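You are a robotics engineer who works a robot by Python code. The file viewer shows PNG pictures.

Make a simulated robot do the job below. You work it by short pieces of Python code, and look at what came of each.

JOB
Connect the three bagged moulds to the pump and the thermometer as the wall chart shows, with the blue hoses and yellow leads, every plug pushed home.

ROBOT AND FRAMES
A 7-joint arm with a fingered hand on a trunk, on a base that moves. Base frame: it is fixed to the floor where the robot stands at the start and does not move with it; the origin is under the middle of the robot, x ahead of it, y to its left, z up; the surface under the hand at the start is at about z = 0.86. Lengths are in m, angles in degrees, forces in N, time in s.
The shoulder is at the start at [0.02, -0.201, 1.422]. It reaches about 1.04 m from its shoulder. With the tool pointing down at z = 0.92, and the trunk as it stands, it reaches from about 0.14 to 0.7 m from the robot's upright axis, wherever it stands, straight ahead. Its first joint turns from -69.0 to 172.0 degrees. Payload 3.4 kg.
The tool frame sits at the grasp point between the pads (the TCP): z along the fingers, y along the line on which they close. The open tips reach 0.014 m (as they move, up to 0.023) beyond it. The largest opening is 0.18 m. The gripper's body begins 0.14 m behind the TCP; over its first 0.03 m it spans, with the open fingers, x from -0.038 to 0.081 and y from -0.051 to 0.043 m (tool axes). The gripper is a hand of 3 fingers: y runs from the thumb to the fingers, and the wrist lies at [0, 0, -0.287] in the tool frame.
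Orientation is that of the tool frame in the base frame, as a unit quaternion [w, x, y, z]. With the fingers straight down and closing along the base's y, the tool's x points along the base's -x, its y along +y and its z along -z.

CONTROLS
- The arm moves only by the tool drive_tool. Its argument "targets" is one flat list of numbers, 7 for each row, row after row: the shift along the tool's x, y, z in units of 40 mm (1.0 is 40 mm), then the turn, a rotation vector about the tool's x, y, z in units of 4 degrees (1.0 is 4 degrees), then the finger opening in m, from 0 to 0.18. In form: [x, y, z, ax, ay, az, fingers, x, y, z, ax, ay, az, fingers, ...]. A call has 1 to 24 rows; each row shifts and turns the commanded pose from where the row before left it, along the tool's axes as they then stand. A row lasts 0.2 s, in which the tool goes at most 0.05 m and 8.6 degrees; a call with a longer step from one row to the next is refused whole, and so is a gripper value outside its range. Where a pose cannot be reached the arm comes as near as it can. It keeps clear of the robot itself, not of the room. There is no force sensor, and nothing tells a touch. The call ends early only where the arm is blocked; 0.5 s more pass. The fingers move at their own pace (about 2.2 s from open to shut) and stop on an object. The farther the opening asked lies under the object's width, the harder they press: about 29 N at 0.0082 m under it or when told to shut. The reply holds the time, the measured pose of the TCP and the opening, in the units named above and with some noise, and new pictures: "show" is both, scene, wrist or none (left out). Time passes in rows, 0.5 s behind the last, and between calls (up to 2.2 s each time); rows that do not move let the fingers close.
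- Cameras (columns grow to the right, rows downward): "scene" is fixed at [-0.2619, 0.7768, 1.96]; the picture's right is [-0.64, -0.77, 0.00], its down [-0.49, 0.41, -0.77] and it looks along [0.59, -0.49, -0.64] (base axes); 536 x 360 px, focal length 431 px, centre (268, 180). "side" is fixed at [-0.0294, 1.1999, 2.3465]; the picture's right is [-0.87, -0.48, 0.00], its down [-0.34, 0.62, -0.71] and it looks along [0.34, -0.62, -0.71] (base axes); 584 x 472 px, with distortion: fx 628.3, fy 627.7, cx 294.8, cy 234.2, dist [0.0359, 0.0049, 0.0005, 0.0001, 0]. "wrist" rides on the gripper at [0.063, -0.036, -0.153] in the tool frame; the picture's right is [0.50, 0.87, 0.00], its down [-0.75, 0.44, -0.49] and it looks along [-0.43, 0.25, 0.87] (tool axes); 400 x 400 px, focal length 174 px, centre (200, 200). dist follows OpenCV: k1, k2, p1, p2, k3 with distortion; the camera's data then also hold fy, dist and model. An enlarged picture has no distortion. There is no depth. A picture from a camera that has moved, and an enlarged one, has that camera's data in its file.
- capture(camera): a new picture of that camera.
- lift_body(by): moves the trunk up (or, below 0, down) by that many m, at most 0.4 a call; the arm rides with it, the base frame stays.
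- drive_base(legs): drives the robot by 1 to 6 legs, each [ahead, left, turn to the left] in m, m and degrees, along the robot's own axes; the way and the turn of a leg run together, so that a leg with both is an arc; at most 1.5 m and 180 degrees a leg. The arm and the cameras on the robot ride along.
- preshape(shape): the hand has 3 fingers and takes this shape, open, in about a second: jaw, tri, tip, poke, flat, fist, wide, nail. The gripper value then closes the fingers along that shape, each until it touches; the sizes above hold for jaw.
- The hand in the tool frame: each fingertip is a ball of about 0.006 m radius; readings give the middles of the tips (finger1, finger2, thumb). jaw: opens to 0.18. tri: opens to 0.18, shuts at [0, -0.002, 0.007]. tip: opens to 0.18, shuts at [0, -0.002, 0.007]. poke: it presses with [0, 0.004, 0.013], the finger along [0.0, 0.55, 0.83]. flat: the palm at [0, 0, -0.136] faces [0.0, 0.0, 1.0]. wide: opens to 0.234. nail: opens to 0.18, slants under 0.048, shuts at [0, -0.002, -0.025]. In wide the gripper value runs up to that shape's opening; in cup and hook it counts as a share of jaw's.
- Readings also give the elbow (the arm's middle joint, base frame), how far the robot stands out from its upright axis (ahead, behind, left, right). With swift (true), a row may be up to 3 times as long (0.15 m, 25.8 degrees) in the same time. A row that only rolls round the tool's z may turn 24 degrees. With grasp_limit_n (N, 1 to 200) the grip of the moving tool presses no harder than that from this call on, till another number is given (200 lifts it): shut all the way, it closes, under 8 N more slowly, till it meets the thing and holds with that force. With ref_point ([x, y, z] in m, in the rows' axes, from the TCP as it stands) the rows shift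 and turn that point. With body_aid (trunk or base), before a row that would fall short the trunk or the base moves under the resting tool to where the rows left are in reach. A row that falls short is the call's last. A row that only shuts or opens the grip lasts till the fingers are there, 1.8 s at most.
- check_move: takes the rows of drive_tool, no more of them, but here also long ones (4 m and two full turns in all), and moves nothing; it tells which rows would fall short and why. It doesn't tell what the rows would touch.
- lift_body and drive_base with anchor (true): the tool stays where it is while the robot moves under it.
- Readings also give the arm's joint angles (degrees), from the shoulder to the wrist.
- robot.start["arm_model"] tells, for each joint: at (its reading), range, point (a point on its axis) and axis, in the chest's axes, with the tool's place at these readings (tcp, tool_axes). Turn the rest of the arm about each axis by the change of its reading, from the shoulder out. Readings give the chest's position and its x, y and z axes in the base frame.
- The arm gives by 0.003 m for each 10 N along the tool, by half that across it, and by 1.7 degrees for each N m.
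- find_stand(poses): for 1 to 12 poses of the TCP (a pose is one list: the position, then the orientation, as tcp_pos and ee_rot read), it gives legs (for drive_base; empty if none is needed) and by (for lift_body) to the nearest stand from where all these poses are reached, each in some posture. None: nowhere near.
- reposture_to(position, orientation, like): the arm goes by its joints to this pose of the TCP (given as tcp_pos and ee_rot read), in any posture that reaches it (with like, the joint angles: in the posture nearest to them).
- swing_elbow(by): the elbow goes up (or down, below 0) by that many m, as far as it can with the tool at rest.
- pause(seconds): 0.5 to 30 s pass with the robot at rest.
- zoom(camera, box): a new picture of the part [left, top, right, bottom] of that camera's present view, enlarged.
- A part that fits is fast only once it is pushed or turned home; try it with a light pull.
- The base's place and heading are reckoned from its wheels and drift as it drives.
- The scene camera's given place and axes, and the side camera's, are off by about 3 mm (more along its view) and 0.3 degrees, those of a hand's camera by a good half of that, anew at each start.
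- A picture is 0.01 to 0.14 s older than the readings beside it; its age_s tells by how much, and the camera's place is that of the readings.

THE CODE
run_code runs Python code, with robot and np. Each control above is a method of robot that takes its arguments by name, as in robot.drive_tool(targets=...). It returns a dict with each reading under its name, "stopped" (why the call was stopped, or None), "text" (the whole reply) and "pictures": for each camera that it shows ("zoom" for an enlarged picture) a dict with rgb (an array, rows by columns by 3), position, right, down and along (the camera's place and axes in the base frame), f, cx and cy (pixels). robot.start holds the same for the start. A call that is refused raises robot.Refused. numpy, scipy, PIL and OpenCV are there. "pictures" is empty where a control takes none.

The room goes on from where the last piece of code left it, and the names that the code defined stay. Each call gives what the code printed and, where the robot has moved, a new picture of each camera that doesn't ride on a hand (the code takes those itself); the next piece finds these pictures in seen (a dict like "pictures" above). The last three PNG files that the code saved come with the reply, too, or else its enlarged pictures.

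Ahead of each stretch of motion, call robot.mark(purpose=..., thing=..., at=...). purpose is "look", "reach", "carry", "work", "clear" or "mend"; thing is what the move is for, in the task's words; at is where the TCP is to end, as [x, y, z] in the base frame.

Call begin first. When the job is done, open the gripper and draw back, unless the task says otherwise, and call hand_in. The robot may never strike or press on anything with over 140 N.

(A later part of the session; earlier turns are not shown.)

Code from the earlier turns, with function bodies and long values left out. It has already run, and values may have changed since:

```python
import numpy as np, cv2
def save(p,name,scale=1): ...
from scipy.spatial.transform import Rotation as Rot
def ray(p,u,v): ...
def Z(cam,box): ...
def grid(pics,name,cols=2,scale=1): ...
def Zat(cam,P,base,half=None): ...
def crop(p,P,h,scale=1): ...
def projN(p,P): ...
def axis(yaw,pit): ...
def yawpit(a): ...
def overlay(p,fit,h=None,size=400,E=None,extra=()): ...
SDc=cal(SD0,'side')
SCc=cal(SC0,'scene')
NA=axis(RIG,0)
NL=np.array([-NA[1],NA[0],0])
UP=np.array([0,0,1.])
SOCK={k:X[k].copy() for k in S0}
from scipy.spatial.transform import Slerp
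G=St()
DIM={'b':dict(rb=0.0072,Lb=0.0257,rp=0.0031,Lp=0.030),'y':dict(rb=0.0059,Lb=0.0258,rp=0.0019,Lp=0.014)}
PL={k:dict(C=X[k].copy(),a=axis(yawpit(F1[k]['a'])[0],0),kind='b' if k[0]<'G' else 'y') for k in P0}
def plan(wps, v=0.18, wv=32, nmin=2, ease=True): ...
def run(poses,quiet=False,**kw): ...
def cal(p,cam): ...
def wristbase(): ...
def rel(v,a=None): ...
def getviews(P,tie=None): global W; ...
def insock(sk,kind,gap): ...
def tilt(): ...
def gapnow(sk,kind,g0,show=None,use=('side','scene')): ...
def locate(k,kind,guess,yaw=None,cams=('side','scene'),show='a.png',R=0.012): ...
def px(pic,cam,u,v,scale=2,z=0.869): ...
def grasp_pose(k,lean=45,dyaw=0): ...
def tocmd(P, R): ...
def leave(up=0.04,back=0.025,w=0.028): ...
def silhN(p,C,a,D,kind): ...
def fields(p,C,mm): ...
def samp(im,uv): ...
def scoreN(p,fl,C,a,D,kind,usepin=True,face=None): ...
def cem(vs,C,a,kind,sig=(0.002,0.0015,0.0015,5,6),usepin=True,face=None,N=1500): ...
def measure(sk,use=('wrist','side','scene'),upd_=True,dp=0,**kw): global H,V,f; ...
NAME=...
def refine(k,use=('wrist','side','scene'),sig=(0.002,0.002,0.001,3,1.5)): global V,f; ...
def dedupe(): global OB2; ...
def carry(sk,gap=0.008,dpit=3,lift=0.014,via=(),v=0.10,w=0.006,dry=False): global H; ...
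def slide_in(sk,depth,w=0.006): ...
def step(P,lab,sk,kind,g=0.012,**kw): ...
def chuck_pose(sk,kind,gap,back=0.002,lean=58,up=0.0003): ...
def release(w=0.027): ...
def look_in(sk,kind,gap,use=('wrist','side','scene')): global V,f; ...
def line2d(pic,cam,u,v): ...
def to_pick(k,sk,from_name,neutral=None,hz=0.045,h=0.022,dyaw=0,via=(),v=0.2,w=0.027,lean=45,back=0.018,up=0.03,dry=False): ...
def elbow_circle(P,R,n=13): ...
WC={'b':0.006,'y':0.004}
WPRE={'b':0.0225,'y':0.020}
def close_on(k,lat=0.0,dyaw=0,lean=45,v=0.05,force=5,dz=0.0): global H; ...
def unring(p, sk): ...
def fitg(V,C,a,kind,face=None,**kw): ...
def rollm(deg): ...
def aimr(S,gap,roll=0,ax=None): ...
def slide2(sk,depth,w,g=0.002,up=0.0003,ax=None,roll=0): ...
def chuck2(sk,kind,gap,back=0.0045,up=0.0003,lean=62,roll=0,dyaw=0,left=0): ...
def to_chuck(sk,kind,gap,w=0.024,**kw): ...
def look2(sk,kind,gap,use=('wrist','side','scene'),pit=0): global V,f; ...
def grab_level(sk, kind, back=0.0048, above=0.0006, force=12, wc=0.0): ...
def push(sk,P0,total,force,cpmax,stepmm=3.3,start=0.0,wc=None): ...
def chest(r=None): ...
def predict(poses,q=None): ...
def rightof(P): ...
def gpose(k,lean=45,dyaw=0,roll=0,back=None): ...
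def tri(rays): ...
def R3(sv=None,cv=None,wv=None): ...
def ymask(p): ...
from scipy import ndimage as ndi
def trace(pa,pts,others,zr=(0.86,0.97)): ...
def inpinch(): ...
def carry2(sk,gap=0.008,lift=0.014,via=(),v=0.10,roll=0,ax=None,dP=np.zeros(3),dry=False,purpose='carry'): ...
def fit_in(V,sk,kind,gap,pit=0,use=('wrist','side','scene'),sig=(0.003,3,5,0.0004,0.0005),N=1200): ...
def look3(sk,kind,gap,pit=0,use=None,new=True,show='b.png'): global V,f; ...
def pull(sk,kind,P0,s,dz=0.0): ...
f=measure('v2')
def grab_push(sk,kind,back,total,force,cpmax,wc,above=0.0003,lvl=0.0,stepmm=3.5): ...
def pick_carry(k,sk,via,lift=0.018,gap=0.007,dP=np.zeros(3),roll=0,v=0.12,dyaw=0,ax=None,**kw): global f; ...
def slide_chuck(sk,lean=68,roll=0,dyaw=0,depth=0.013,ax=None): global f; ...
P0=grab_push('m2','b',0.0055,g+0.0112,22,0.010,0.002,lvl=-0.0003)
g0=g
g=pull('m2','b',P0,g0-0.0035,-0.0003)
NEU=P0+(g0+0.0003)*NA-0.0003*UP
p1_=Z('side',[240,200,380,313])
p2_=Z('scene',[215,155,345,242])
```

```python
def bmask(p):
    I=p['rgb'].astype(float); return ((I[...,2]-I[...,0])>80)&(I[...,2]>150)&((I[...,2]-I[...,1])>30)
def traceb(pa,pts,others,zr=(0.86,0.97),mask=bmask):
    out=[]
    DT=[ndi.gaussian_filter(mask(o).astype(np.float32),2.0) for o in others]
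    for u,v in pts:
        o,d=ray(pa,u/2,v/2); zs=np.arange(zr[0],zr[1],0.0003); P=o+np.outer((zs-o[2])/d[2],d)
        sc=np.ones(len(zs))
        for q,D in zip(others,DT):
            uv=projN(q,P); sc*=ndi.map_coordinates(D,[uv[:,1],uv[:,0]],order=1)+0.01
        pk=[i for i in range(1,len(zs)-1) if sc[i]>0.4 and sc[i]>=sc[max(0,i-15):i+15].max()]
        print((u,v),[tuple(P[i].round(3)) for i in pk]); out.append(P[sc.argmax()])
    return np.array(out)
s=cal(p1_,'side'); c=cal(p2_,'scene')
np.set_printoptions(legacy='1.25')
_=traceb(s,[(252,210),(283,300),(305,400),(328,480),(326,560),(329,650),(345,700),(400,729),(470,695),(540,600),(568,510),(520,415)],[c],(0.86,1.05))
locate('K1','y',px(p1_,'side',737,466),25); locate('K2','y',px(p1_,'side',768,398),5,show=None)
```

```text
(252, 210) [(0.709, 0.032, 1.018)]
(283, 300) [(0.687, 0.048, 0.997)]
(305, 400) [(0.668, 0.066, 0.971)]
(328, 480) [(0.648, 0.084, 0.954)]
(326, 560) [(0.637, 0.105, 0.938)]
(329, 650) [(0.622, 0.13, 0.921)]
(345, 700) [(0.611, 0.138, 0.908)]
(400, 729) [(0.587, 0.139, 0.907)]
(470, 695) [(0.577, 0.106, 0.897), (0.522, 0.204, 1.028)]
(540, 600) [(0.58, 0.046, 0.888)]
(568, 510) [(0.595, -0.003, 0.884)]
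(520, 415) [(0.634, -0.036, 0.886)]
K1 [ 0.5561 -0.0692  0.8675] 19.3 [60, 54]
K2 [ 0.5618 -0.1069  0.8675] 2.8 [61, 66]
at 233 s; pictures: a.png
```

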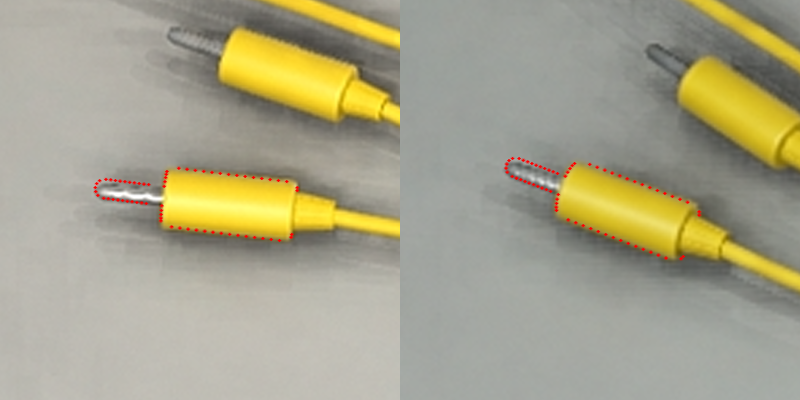

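```python
OFF=np.array([0.003,0.0015,-0.0008])
via=[((0.69,-0.035,1.075),0.45),((0.565,-0.07,0.965),0.88)]
r=to_pick('K1','y1',NAME['m2'],neutral=NEU,via=via,w=0.025,up=0.028,back=0.022,dyaw=-4)
refine('K1')
def seated(sk,kind,show='c.png'):
    V_={c:cal(Zat(c,insock(sk,kind,0),b),c) for c,b in (('side',SDc),('scene',SCc))}
    ff=fit_in(V_,sk,kind,0.0005,0,('side','scene')); print(sk,'gap',round(1000*ff['gap'],1),round(ff['score'],1))
    ims=[overlay(p,ff,size=400) for p in V_.values()]
    if show: grid(ims,show,2)
    return ims
_=seated('m2','b')
```

```text
t 237.1 tcp [ 0.5471 -0.0716  0.8978] lag mm (axis,left,up) [-1.5 -0.2 -0.1] rot [ 0.01 -0.56 -0.31] w 0.0241
   tips r [19.1 18.1 18.7] z [8.  7.1 7.3] q [-14.4, 57.0, -21.4, 110.4, 12.6, -33.1, -16.1] elbow [0.0305, -0.267, 1.2033]
stands out [0.56, 0.278, 0.256, 0.61]
wrist tie [-0.  -0.5  0.4] [('y2', 0.83), ('y1', 1.0), ('v1', 1.0)]
C [ 0.5568 -0.0693  0.868 ] yaw,pitch [21.1  0.1] score 63.8 | plug - pinch [ 11.8  -1.8 -19.6]
moved [ 0.6 -0.3  0.5]
m2 gap 1.9 29.0
at 237 s; pictures: scene, side, b.png, c.png
```

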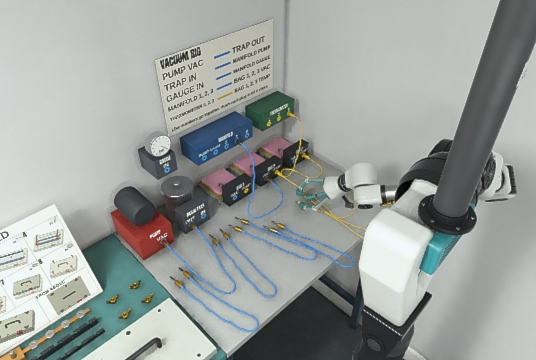

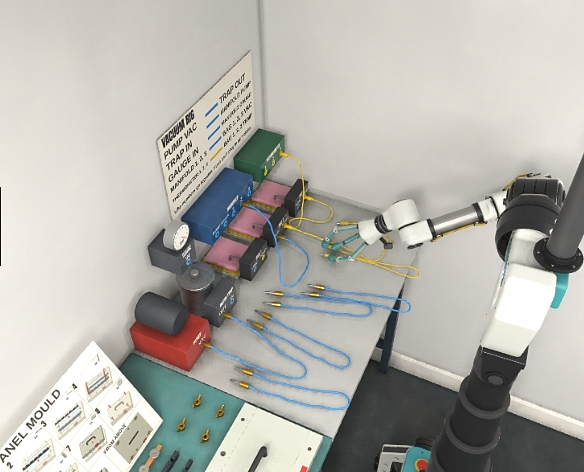

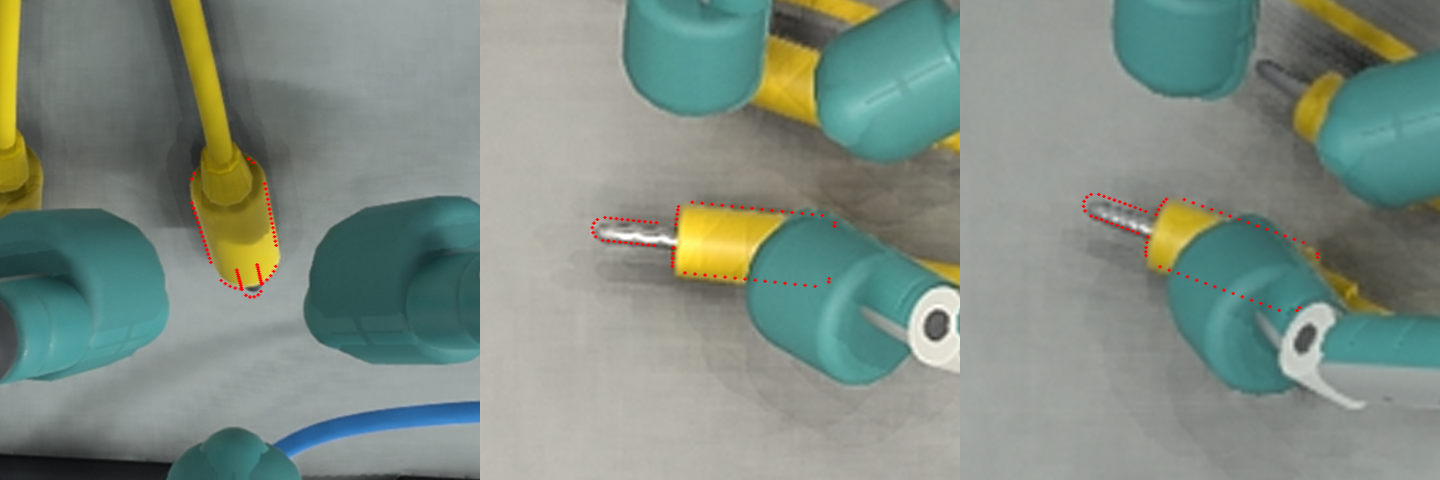

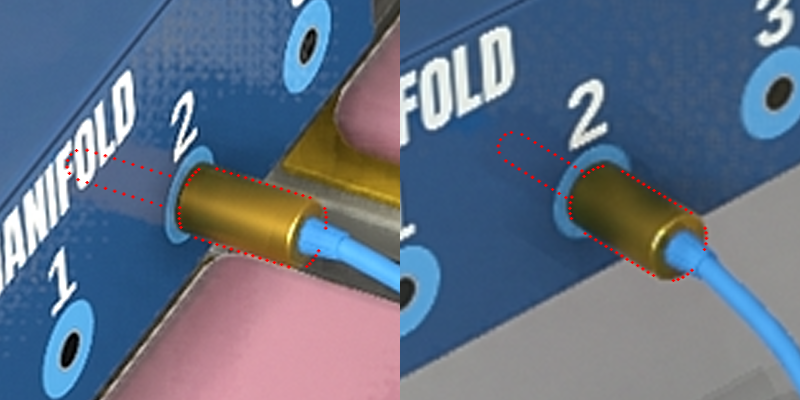

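```python
def closeup(sk,kind,cam='side',hmm=0.026,size=380):
    b={'side':SDc,'scene':SCc}[cam]; C=insock(sk,kind,0.003); p=cal(Zat(cam,C,b),cam)
    h=int(hmm*p['f']/((C-p['position'])@p['along'])); q=crop(p,C,h,size/(2*h)); im=q['rgb'].copy()
    th=np.linspace(0,2*np.pi,28,endpoint=False); D=DIM[kind]
    for s_,col in ((0,(255,0,0)),(D['Lb'],(255,0,0))):
        for u in projN(q,SOCK[sk]-s_*NA+D['rb']*(np.outer(np.cos(th),NL)+np.outer(np.sin(th),UP))): cv2.circle(im,tuple(int(round(k*16)) for k in u),14,col,-1,cv2.LINE_AA,4)
    cv2.putText(im,sk,(5,25),0,0.8,(255,255,255),2); return im
grid([closeup(k,'b',c) for c in ('side','scene') for k in ('pump','tout','v2','m2')],'c.png',4)
for k in ('pump','tout','v2','m2'): _=seated(k,'b',None); print(gapnow(k,'b',0.001))
```

```text
pump gap 0.7 41.4
(0.2, [58, 51])
tout gap 1.5 42.3
(0.5, [51, 49])
v2 gap 1.2 37.9
(1.0, [53, 44])
m2 gap 2.1 28.9
(1.1, [42, 29])
at 237 s; pictures: c.png
```

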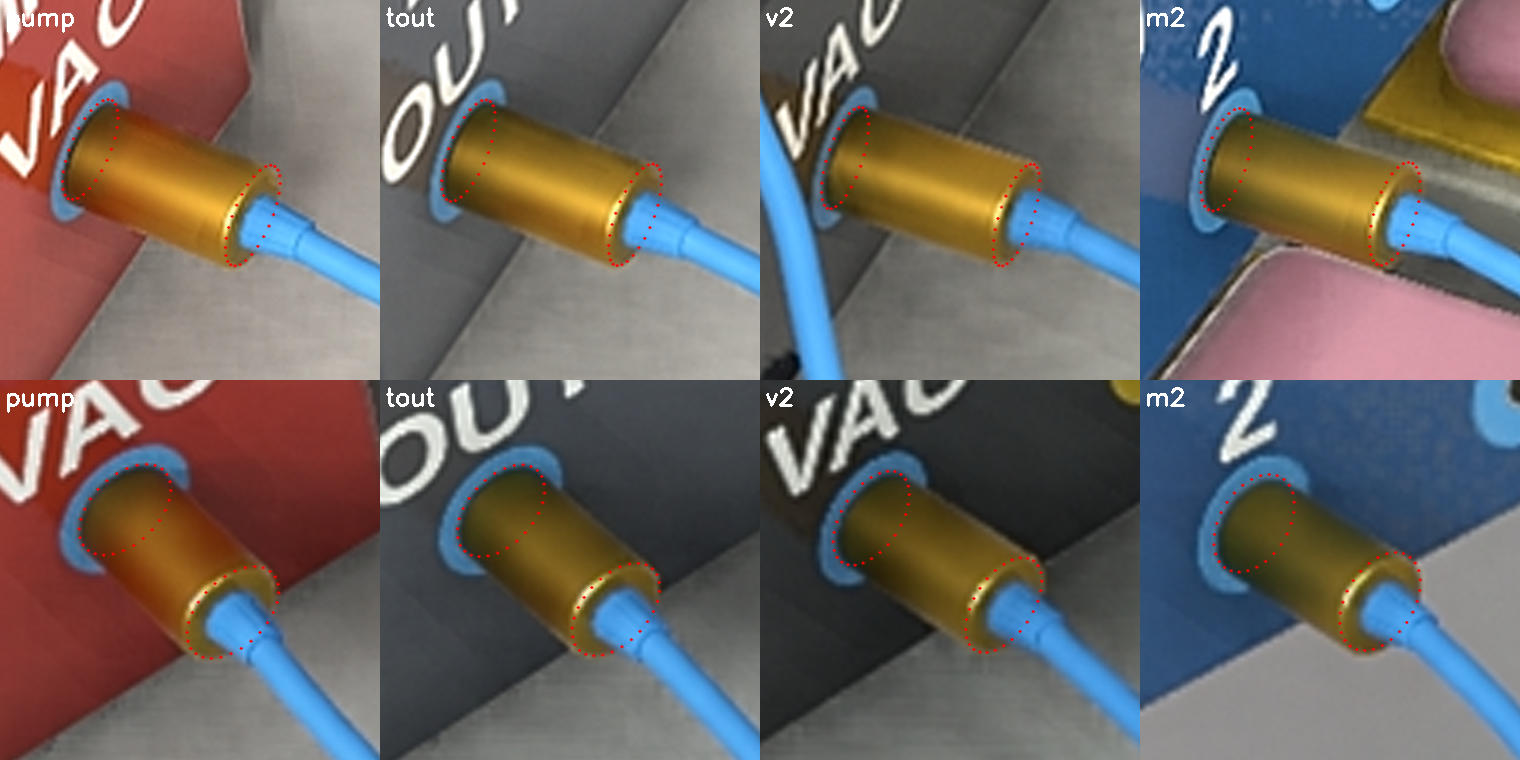

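```python
WC['y']=0.006; WPRE['y']=0.019
pick_carry('K1','y1',[((0.580,-0.025,0.935),0.45),((0.648,0.036,0.918),0.9)],lift=0.022,gap=0.006,dP=np.array([0.0005,0.0005,0.0015]),dyaw=-3,force=3.5)
p1_=Z('side',[230,190,400,327]); save(p1_,'a.png',2)
```

```text
t 239.2 tcp [ 0.5515 -0.0718  0.8765] lag mm (axis,left,up) [-3.  -1.   0.9] rot [-0.06 -0.26 -0.4 ] w 0.0107
   tips r [10.7  7.2 10.9] z [6.7 5.9 7. ] q [-10.8, 58.0, -25.8, 106.2, 16.6, -28.8, -20.0] elbow [0.0438, -0.2688, 1.2055]
tilt 0.0018 0.0016
wrist tie [ 0.3 -0.6 -0.7] [('y2', 0.94), ('y1', 1.0), ('v1', 1.0), ('y3', 0.81)]
C [ 0.5579 -0.069   0.8668] yaw,pitch [15.6 -2.3] score 51.6 | plug - pinch [ 6.   0.3 -3.1]
in hand change [ 1.1  0.4 -2.3] lean_eff 47.0 dw [ 0.1 -0.2  0.1]
   plug-pinch [ 6.3  0.7 -2.5] top finger-plug [ 2.3 -0.3 11.7]
at 239 s; pictures: scene, side, b.png, a.png
```

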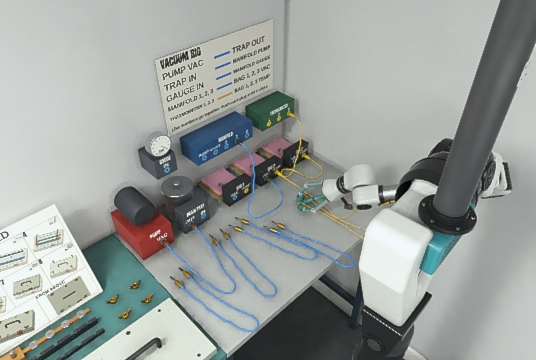

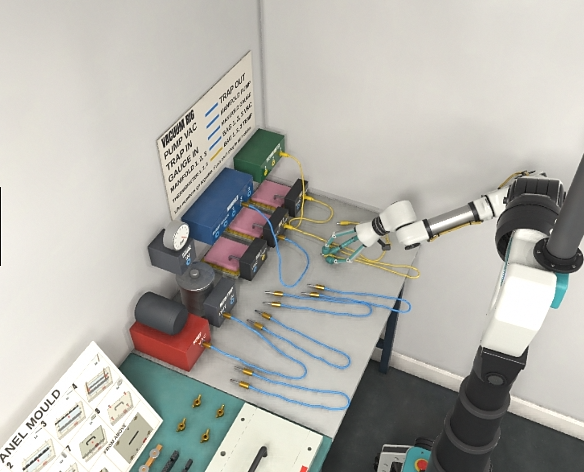

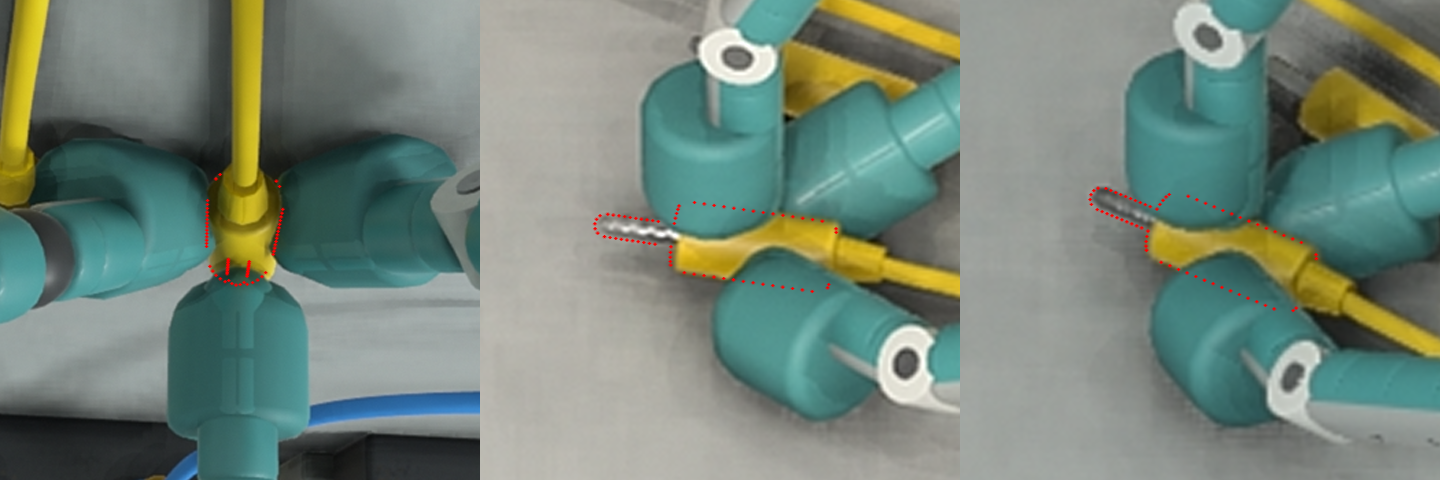

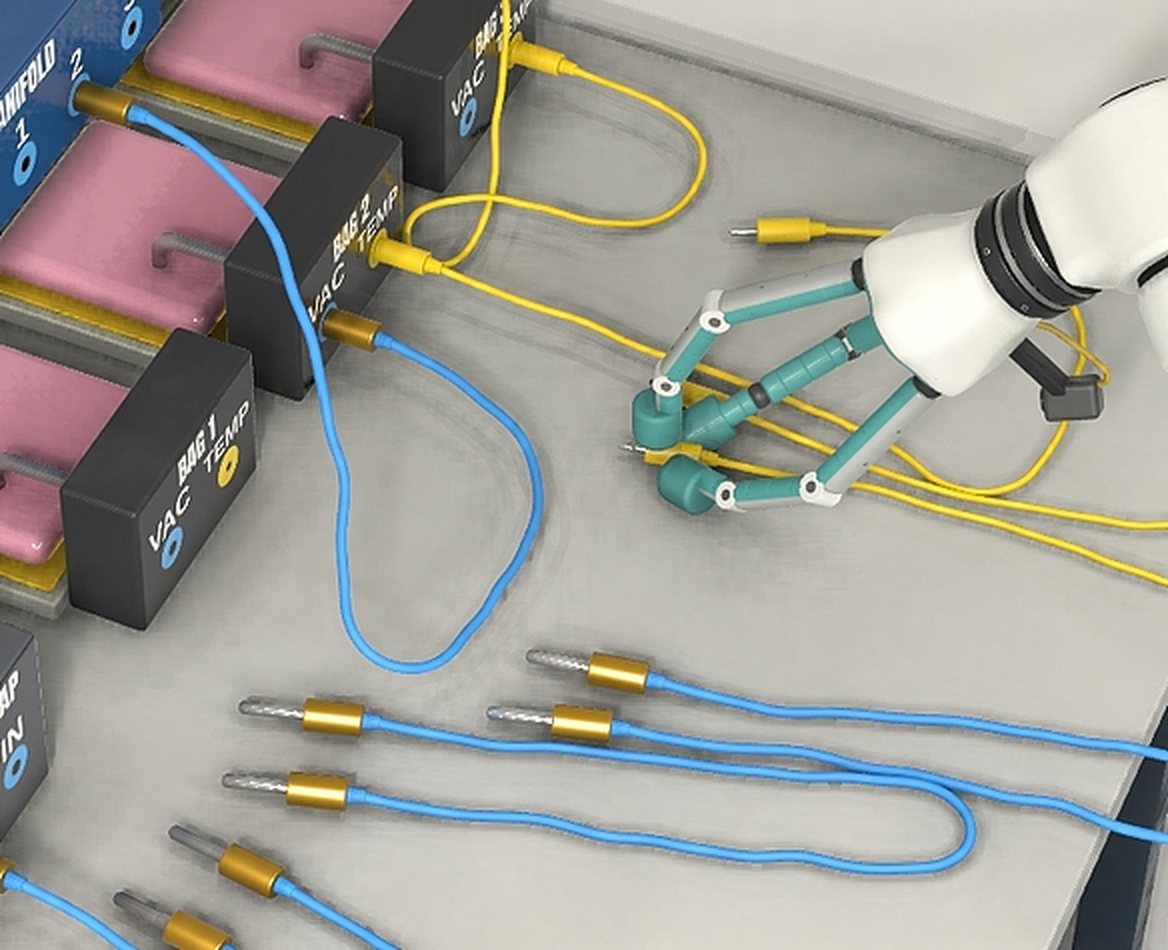

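```python
a=PL['K1']['a']; Pc=G.cp+0.0012*a-0.0026*UP; Rc=G.cR.copy()
robot.mark(purpose='mend',thing=NAME['y1'],at=[float(x) for x in Pc])
r=run([(G.cp.copy(),Rc,0.0175),(Pc+0.001*UP,Rc,0.0175),(Pc,Rc,0.006),(Pc,Rc,0.006)],grasp_limit_n=4); print(tilt())
wristbase(); H=dict(C=G.R.T@(np.array([0.5579,-0.069,0.8675])-G.p),a=G.R.T@axis(np.radians(16),0),kind='y')
f=measure(None,sig=(0.002,0.0015,0.0007,4,3)); inpinch()
```

```text
t 241.1 tcp [ 0.5536 -0.0725  0.8761] lag mm (axis,left,up) [-2.1 -2.2  3.1] rot [-0.21 -0.38 -0.35] w 0.0133
   tips r [10.7  8.9 10.9] z [6.7 7.2 6.5] q [-10.5, 57.8, -26.0, 105.8, 16.5, -28.5, -20.2] elbow [0.0452, -0.2686, 1.2031]
0.001
wrist tie [-0.1  2.1  0.1] [('y2', 0.94), ('y1', 1.0), ('v1', 1.0), ('y3', 0.81)]
C [ 0.5583 -0.0685  0.867 ] yaw,pitch [15.7 -1.9] score 52.2 | plug - pinch [ 5.8  0.1 -2.1]
in hand change [ 0.5 -1.6 -0.6] lean_eff 46.8 dw [ 0.  -0.1 -0.2]
   plug-pinch [ 5.7  0.6 -1.5] top finger-plug [ 4.  -0.1 11.9]
at 241 s; pictures: scene, side, b.png
```

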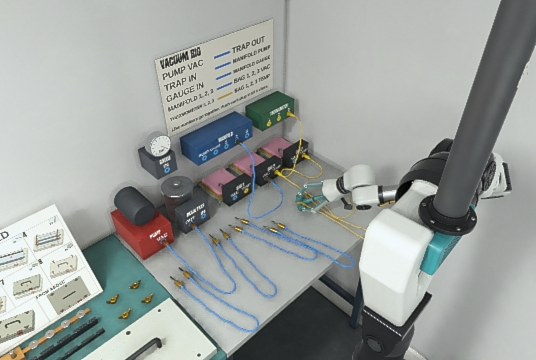

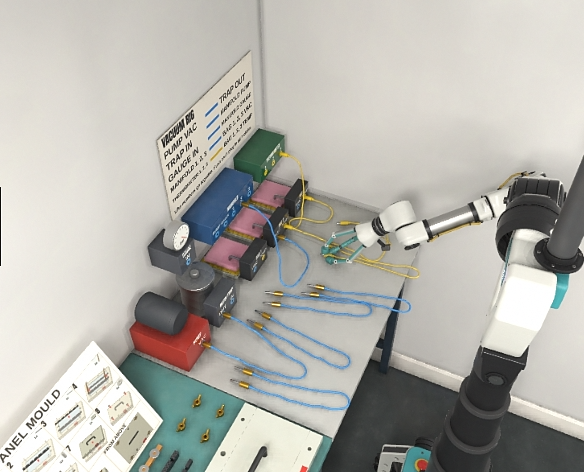

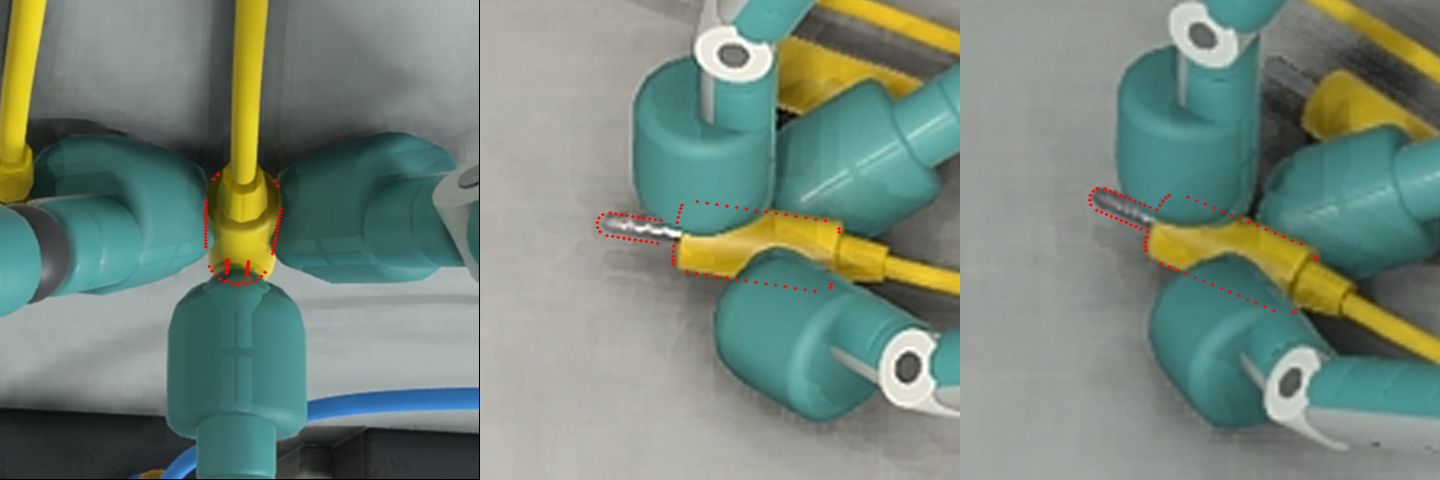

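```python
r=carry2('y1',0.006,0.024,via=[((0.580,-0.025,0.935),0.45),((0.648,0.036,0.918),0.9)],dP=np.array([0.0005,-0.0005,0.004]),v=0.12)
f=measure('y1',sig=(0.003,0.002,0.002,4,5)); inpinch()
p1_=Z('side',[230,190,400,327]); save(p1_,'a.png',2)
```

```text
end [0.688 0.055 0.901] q [ 16.9  33.4 -36.   91.4   7.  -49.1 -16.7] elbow [ 0.155 -0.13   1.111] 0.402 wrist max right 0.436
t 244.0 tcp [0.6868 0.0546 0.9005] lag mm (axis,left,up) [-0.9 -0.7 -0.7] rot [ 0.   -0.24 -0.39] w 0.0107
   tips r [10.7  6.4 12.5] z [6.7 6.4 6.7] q [15.6, 33.5, -35.6, 93.0, 5.4, -49.7, -15.6] elbow [0.1504, -0.1281, 1.1089]
[0.707, 0.278, 0.256, 0.488] 0.0027
wrist tie [ 1.2 -0.4 -0.5] [('y2', 0.79), ('tin', 1.0), ('mg', 1.0)]
C [0.6931 0.0549 0.89  ] yaw,pitch [ 7.7 -1.2] score 42.1 | plug - pinch [ 6.3  0.6 -3.6]
tip - socket [-3.7  0.1 -2. ] front-socket [-17.7  -0.7  -1.7]
in hand change [ 0.5 -0.1 -1.7] lean_eff 47.8 dw [ 0.  -0.1  0.2]
   plug-pinch [ 6.6  0.1 -2.7] top finger-plug [ 1.6 -0.3 11.7]
at 244 s; pictures: scene, side, b.png, a.png
```

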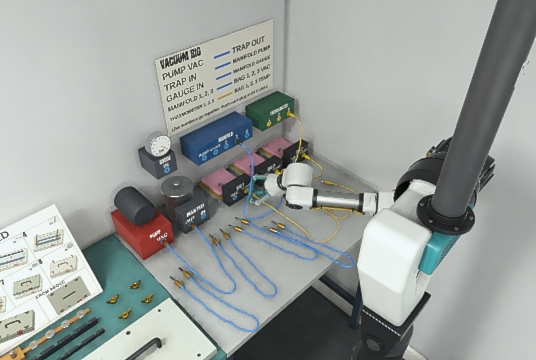

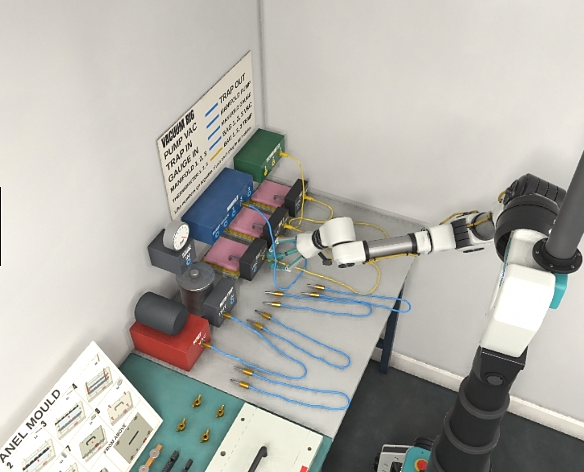

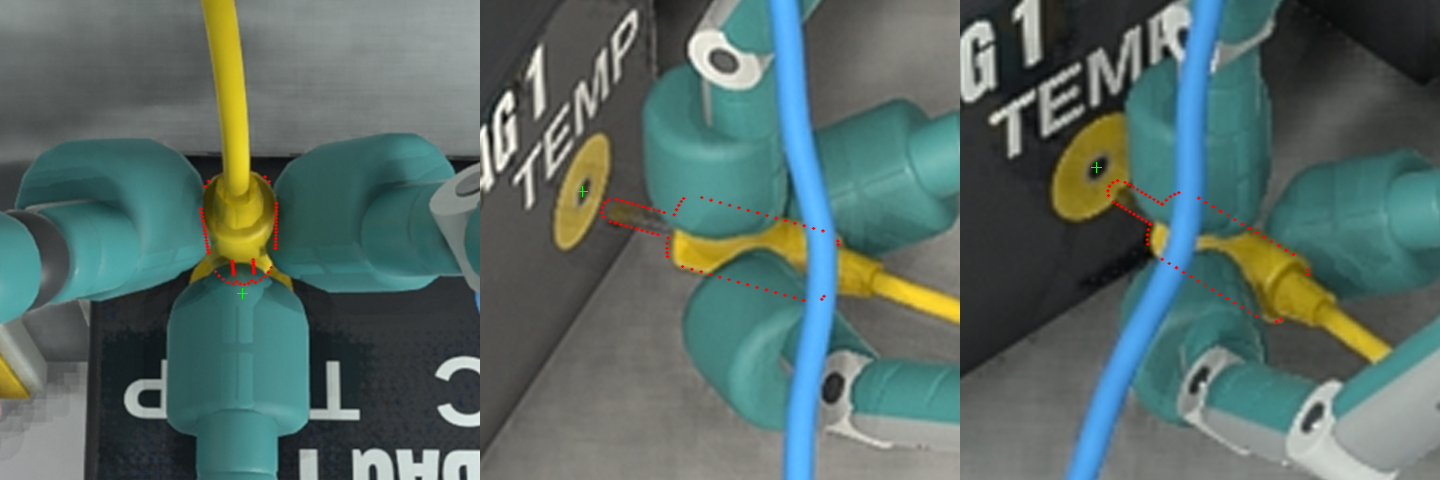

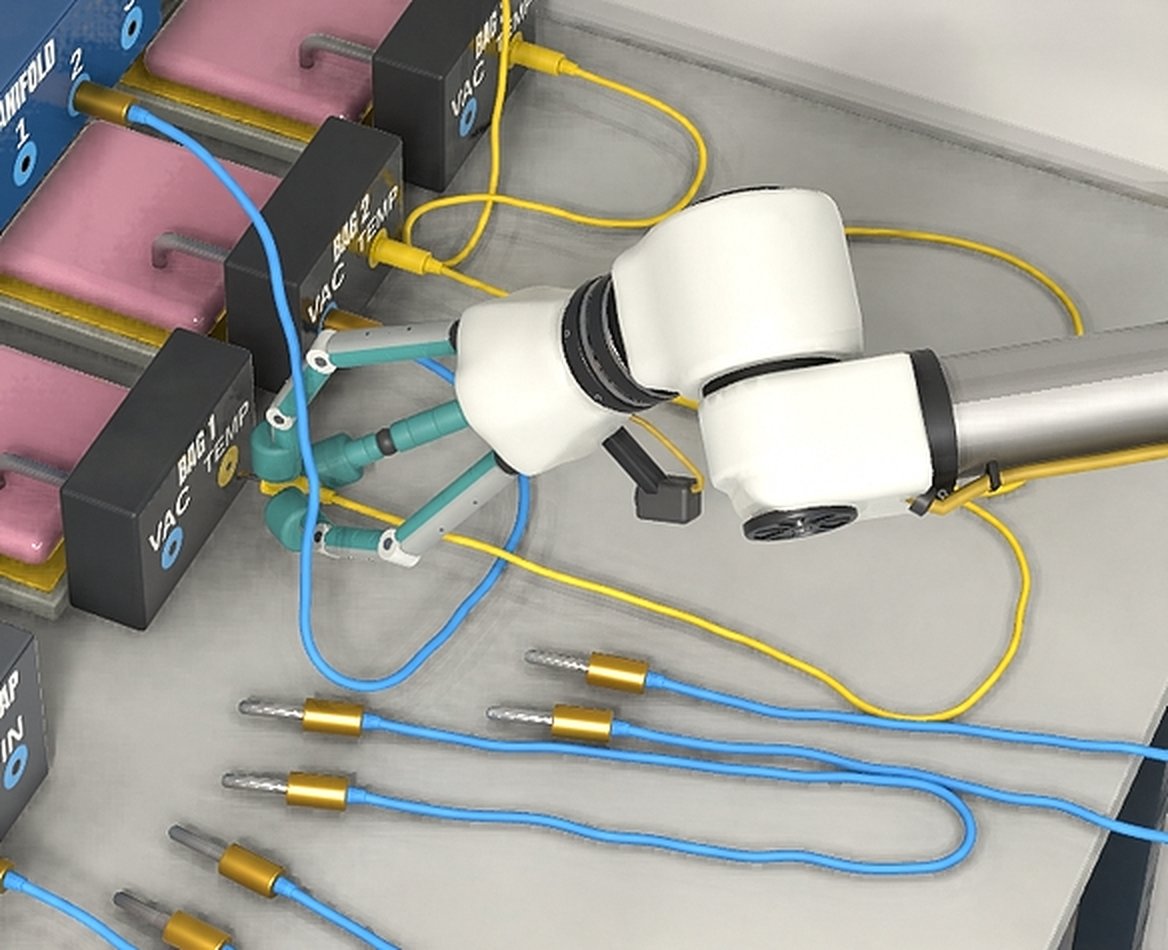

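```python
r=slide2('y1',0.005,G.cw,g=0.002,up=0.0007,ax=axis(np.radians(5),np.radians(-0.3))); print(tilt())
f=measure('y1',show='a.png'); inpinch()
g=look3('y1','y',0.010,pit=2,new=False)
```

```text
t 245.6 tcp [0.6932 0.0552 0.9033] lag mm (axis,left,up) [-2.9 -2.1 -0.1] rot [-0.28 -0.19 -0.47] w 0.0043
   tips r [8.9 9.4 9.9] z [8.5 7.8 7.9] q [16.2, 31.3, -35.0, 91.4, 2.0, -50.7, -13.5] elbow [0.1564, -0.1154, 1.1043]
0.0027
wrist tie [-0.9  0.7  1.1] [('y2', 0.79), ('mg', 1.0), ('tin', 1.0)]
C [0.702  0.0534 0.8933] yaw,pitch [-1.4 -2.2] score 27.1 | plug - pinch [ 5.2 -0.8 -1.6]
tip - socket [ 5.  -6.2  0.8] front-socket [-8.9 -4.8  1.3]
in hand change [-0.  -1.9  0.9] lean_eff 49.3 dw [-0.   0.1 -0.1]
   plug-pinch [ 6.1 -1.2 -2.4] top finger-plug [ 3.   2.1 13.2]
gap 10.3 yaw,pit [4.3 0.2] mouth [0.  0.3] score 15.6 | centroid along -1.2 off plug [-1.8  7.7] off socket [-1.9  7.9] cmd-meas [ 2.1  2.7 -0.7] tilt 0.0027
at 246 s; pictures: scene, side, a.png, b.png
```

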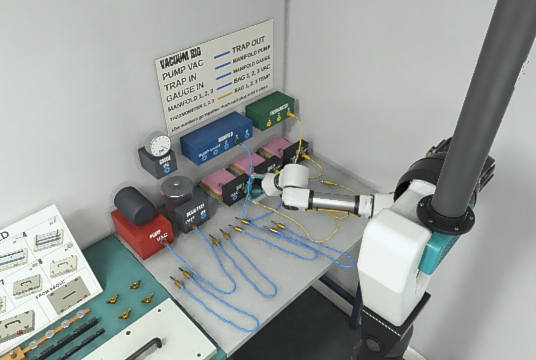

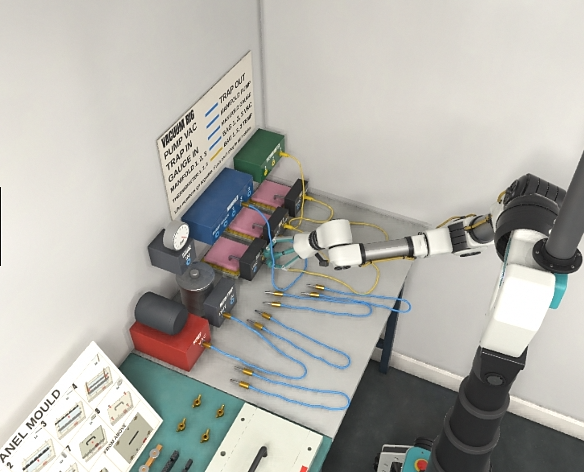

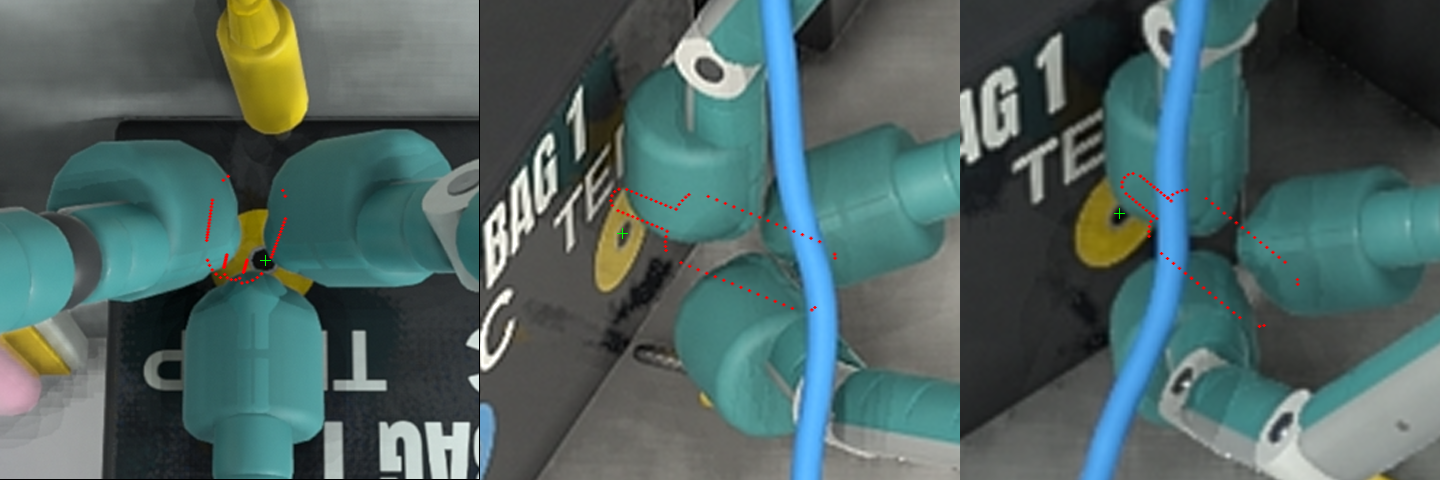

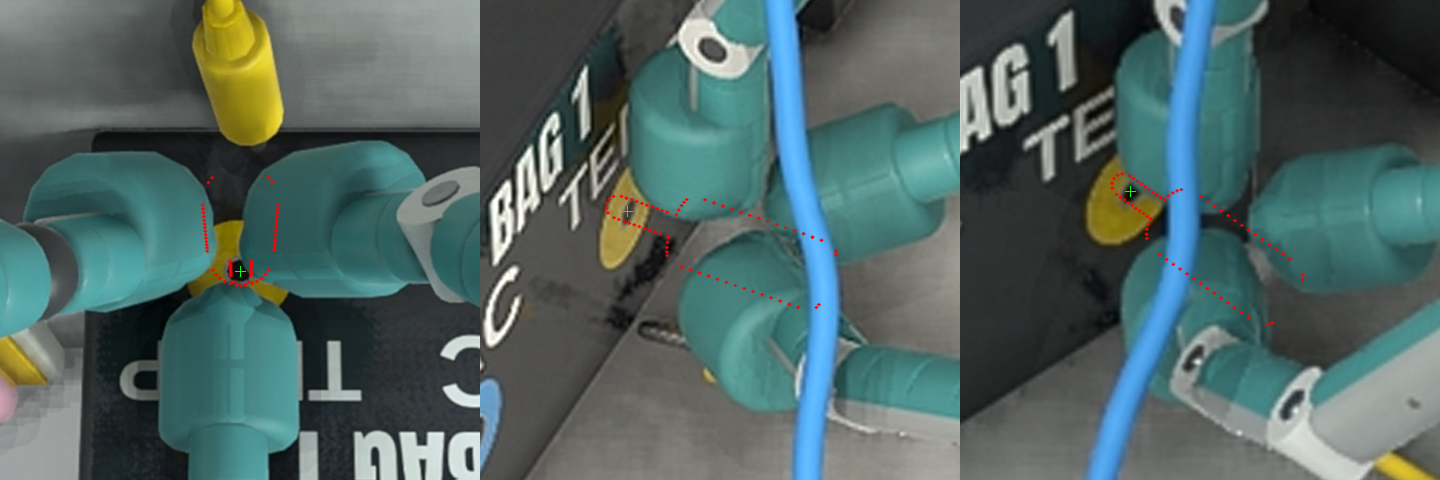

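```python
W=wristbase(); save(W,'c.png',2)
wz=cal(Zat('wrist',np.array([0.69,0.056,0.8675]),W,half=45),'wrist')
C0=np.array([0.692,0.056,0.8675]); V=getviews(C0)
best=None
for x0 in (0.686,0.692,0.698):
    ff=cem([V['wrist'],V['side']],np.array([x0,0.056,0.8675]),axis(np.radians(12),0),'y',sig=(0.004,0.003,0.0005,6,1))
    print(ff['C'].round(4),np.degrees(yawpit(ff['a'])).round(1),ff['score'])
    if best is None or ff['score']>best['score']: best=ff
f=fitg(V,best['C'],axis(yawpit(best['a'])[0],0),'y',sig=(0.002,0.0015,0.0005,3,1))
```

```text
wrist tie [-0.9  0.7  1.1] [('y2', 0.79), ('tin', 1.0), ('mg', 1.0)]
[0.6939 0.0567 0.8679] [12.1  0.1] 37.38988366927704
[0.6939 0.0566 0.8679] [12.1  0.1] 38.01537338608292
[0.6939 0.0566 0.8678] [12.1  0.2] 37.34711201753592
C [0.6937 0.0564 0.8683] yaw,pitch [12.2  0.2] score 46.3 | plug - pinch [ -2.8   2.6 -26.8]
at 246 s; pictures: c.png, b.png
```

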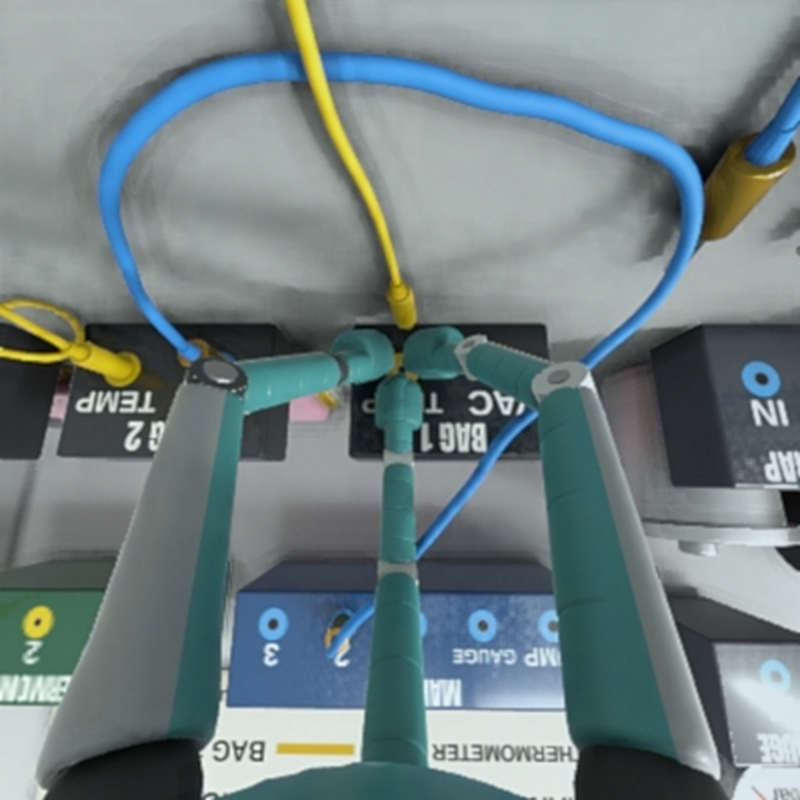

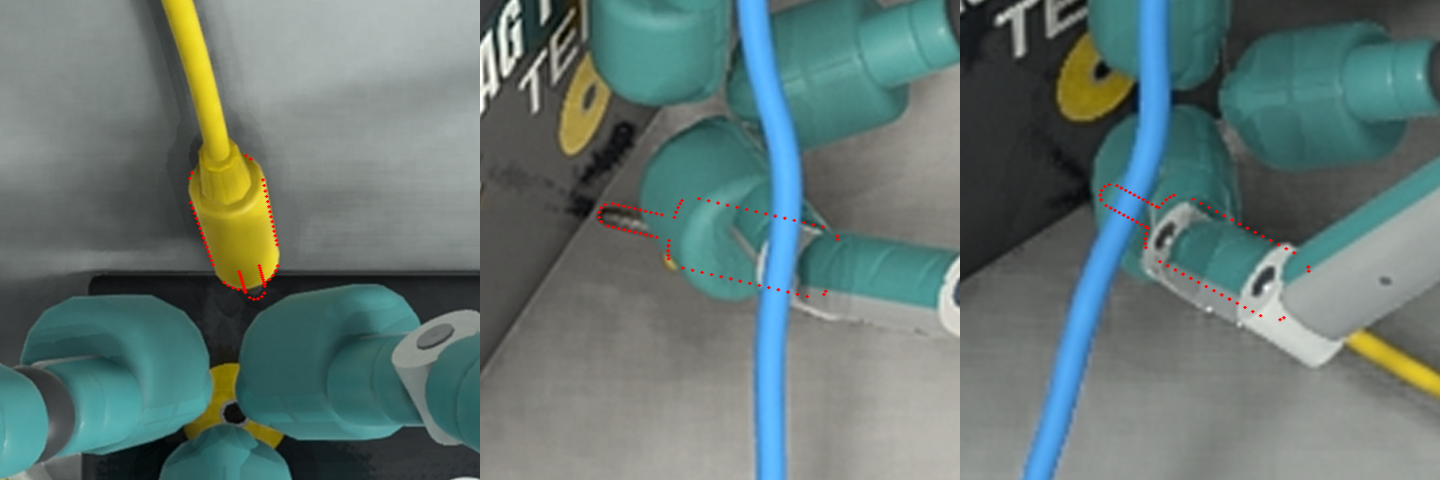

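```python
PL['K1']=dict(C=np.array([0.6938,0.0565,0.8677]),a=axis(np.radians(12),0),kind='y')
Pg,Rp=grasp_pose('K1',48,-1); Pc,Rc=tocmd(Pg,Rp)
path=plan([(Pc+0.014*UP-0.001*NA,Rc,0.022),(Pc+0.0008*UP,Rc,0.020)],v=0.035)
robot.mark(purpose='mend',thing=NAME['y1'],at=[float(x) for x in Pc])
r=run(path+[(Pc-0.0005*UP,Rc,0.018),(Pc-0.001*UP,Rc,0.006),(Pc-0.001*UP,Rc,0.006)],grasp_limit_n=3); print(tilt())
H=dict(C=Rp.T@(PL['K1']['C']-Pg+0.001*PL['K1']['a']),a=Rp.T@PL['K1']['a'],kind='y')
f=measure(None,sig=(0.002,0.0015,0.0007,4,3),show='a.png'); inpinch()
r=run([(Pc-0.0035*UP,Rc,0.006),(Pc-0.0055*UP,Rc,0.006)]); print(tilt())
f=measure(None,sig=(0.002,0.0015,0.001,4,3)); inpinch()
```

```text
t 248.4 tcp [0.6885 0.0553 0.8764] lag mm (axis,left,up) [-1.8 -2.7  1.3] rot [-0.31  0.   -0.62] w 0.0146
   tips r [12.5  8.8 12.6] z [6.1 6.3 5.6] q [15.3, 34.1, -36.9, 88.7, 6.7, -41.8, -18.6] elbow [0.1506, -0.1344, 1.111]
0.0019
wrist tie [ 0.7  0.  -0.2] [('v1', 1.0), ('y2', 0.79), ('tin', 1.0), ('mg', 1.0)]
C [0.6951 0.0566 0.8676] yaw,pitch [10.1  1.3] score 47.2 | plug - pinch [ 7.2  0.2 -1.6]
in hand change [ 0.8  0.4 -0.7] lean_eff 46.6 dw [ 0.  -0.2  0.1]
   plug-pinch [ 6.5  0.5 -0.6] top finger-plug [ 3.8 -0.3 11.5]
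t 249.3 tcp [0.6887 0.055  0.8759] lag mm (axis,left,up) [-1.7 -3.1  5.3] rot [-0.5  -0.2  -0.59] w 0.0131
   tips r [12.  7. 11.] z [7.  6.3 6.1] q [15.3, 33.9, -36.8, 88.3, 6.3, -41.4, -18.5] elbow [0.1483, -0.1324, 1.1121]
0.001
wrist tie [-0.2 -0.1 -0.7] [('v1', 1.0), ('y2', 0.79), ('tin', 1.0), ('mg', 1.0)]
C [0.6956 0.0568 0.8674] yaw,pitch [9.4 0.7] score 47.4 | plug - pinch [ 6.7  0.1 -1.2]
in hand change [0.3 0.5 0.2] lean_eff 47.3 dw [ 0.  -0.1  0.2]
   plug-pinch [ 6.5  1.  -0.7] top finger-plug [ 2.1 -0.8 10.1]
at 249 s; pictures: scene, side, a.png, b.png
```

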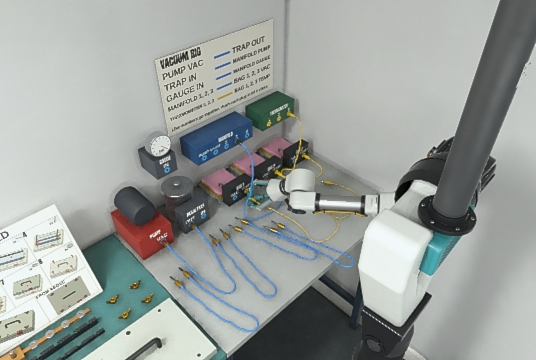

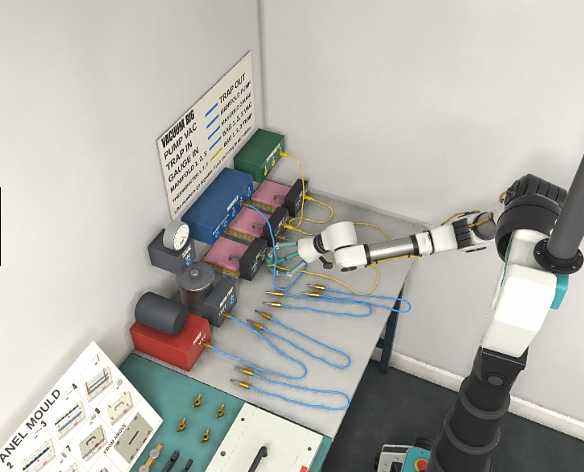

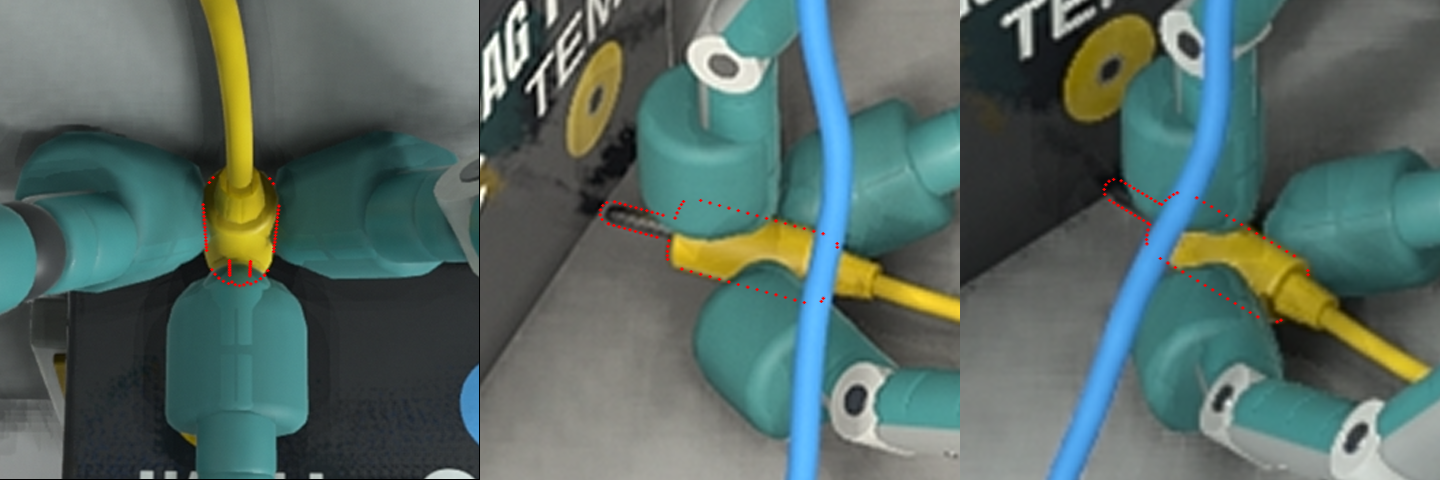

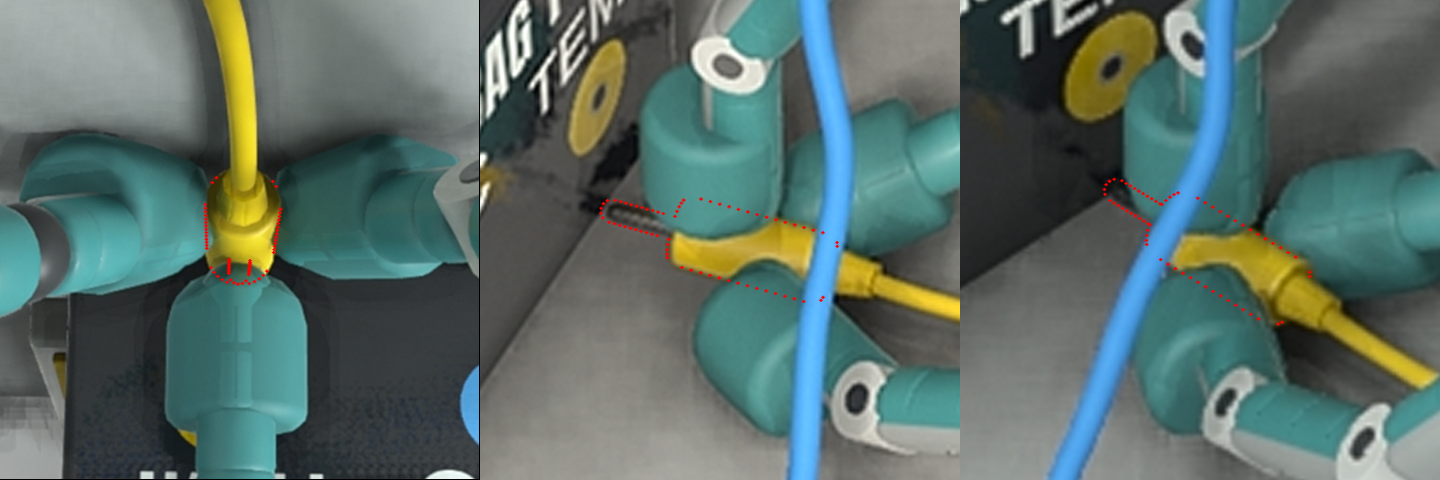

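```python
P,R=aimr(SOCK['y1'],0.003,0,axis(np.radians(4.5),0)); P=P+0.0058*UP-0.0008*NL
Rs=Slerp([0,1],Rot.from_matrix([G.cR,R]))
path=plan([(G.cp+0.012*UP-0.003*NA,Rs([0.4]).as_matrix()[0],G.cw),(P-0.002*NA-0.002*UP,R,G.cw),(P,R,G.cw)],v=0.05)
robot.mark(purpose='carry',thing=NAME['y1'],at=[float(x) for x in P])
r=run(path); print(tilt())
f=measure('y1',sig=(0.002,0.0015,0.0015,3,4)); inpinch()
```

```text
t 250.7 tcp [0.6854 0.0542 0.8998] lag mm (axis,left,up) [-3.  -3.1 -0.8] rot [-0.21 -0.16 -0.38] w 0.0116
   tips r [12.   6.1 11.9] z [7.  5.6 6.7] q [15.1, 32.8, -35.2, 92.8, 3.9, -49.4, -14.9] elbow [0.1468, -0.1261, 1.107]
0.0027
wrist tie [0.9 0.3 0.6] [('v1', 0.44), ('y2', 0.79), ('tin', 1.0)]
C [0.6931 0.0562 0.8894] yaw,pitch [ 5.  -4.9] score 42.7 | plug - pinch [ 7.1 -0.  -2.2]
tip - socket [-3.6  0.2 -4.3] front-socket [-17.6   0.   -3.2]
in hand change [ 0.3 -0.5 -1.9] lean_eff 51.9 dw [ 0.  -0.1  0.1]
   plug-pinch [ 7.1  0.5 -1.9] top finger-plug [ 0.3 -0.3 11.4]
at 251 s; pictures: scene, side, b.png
```

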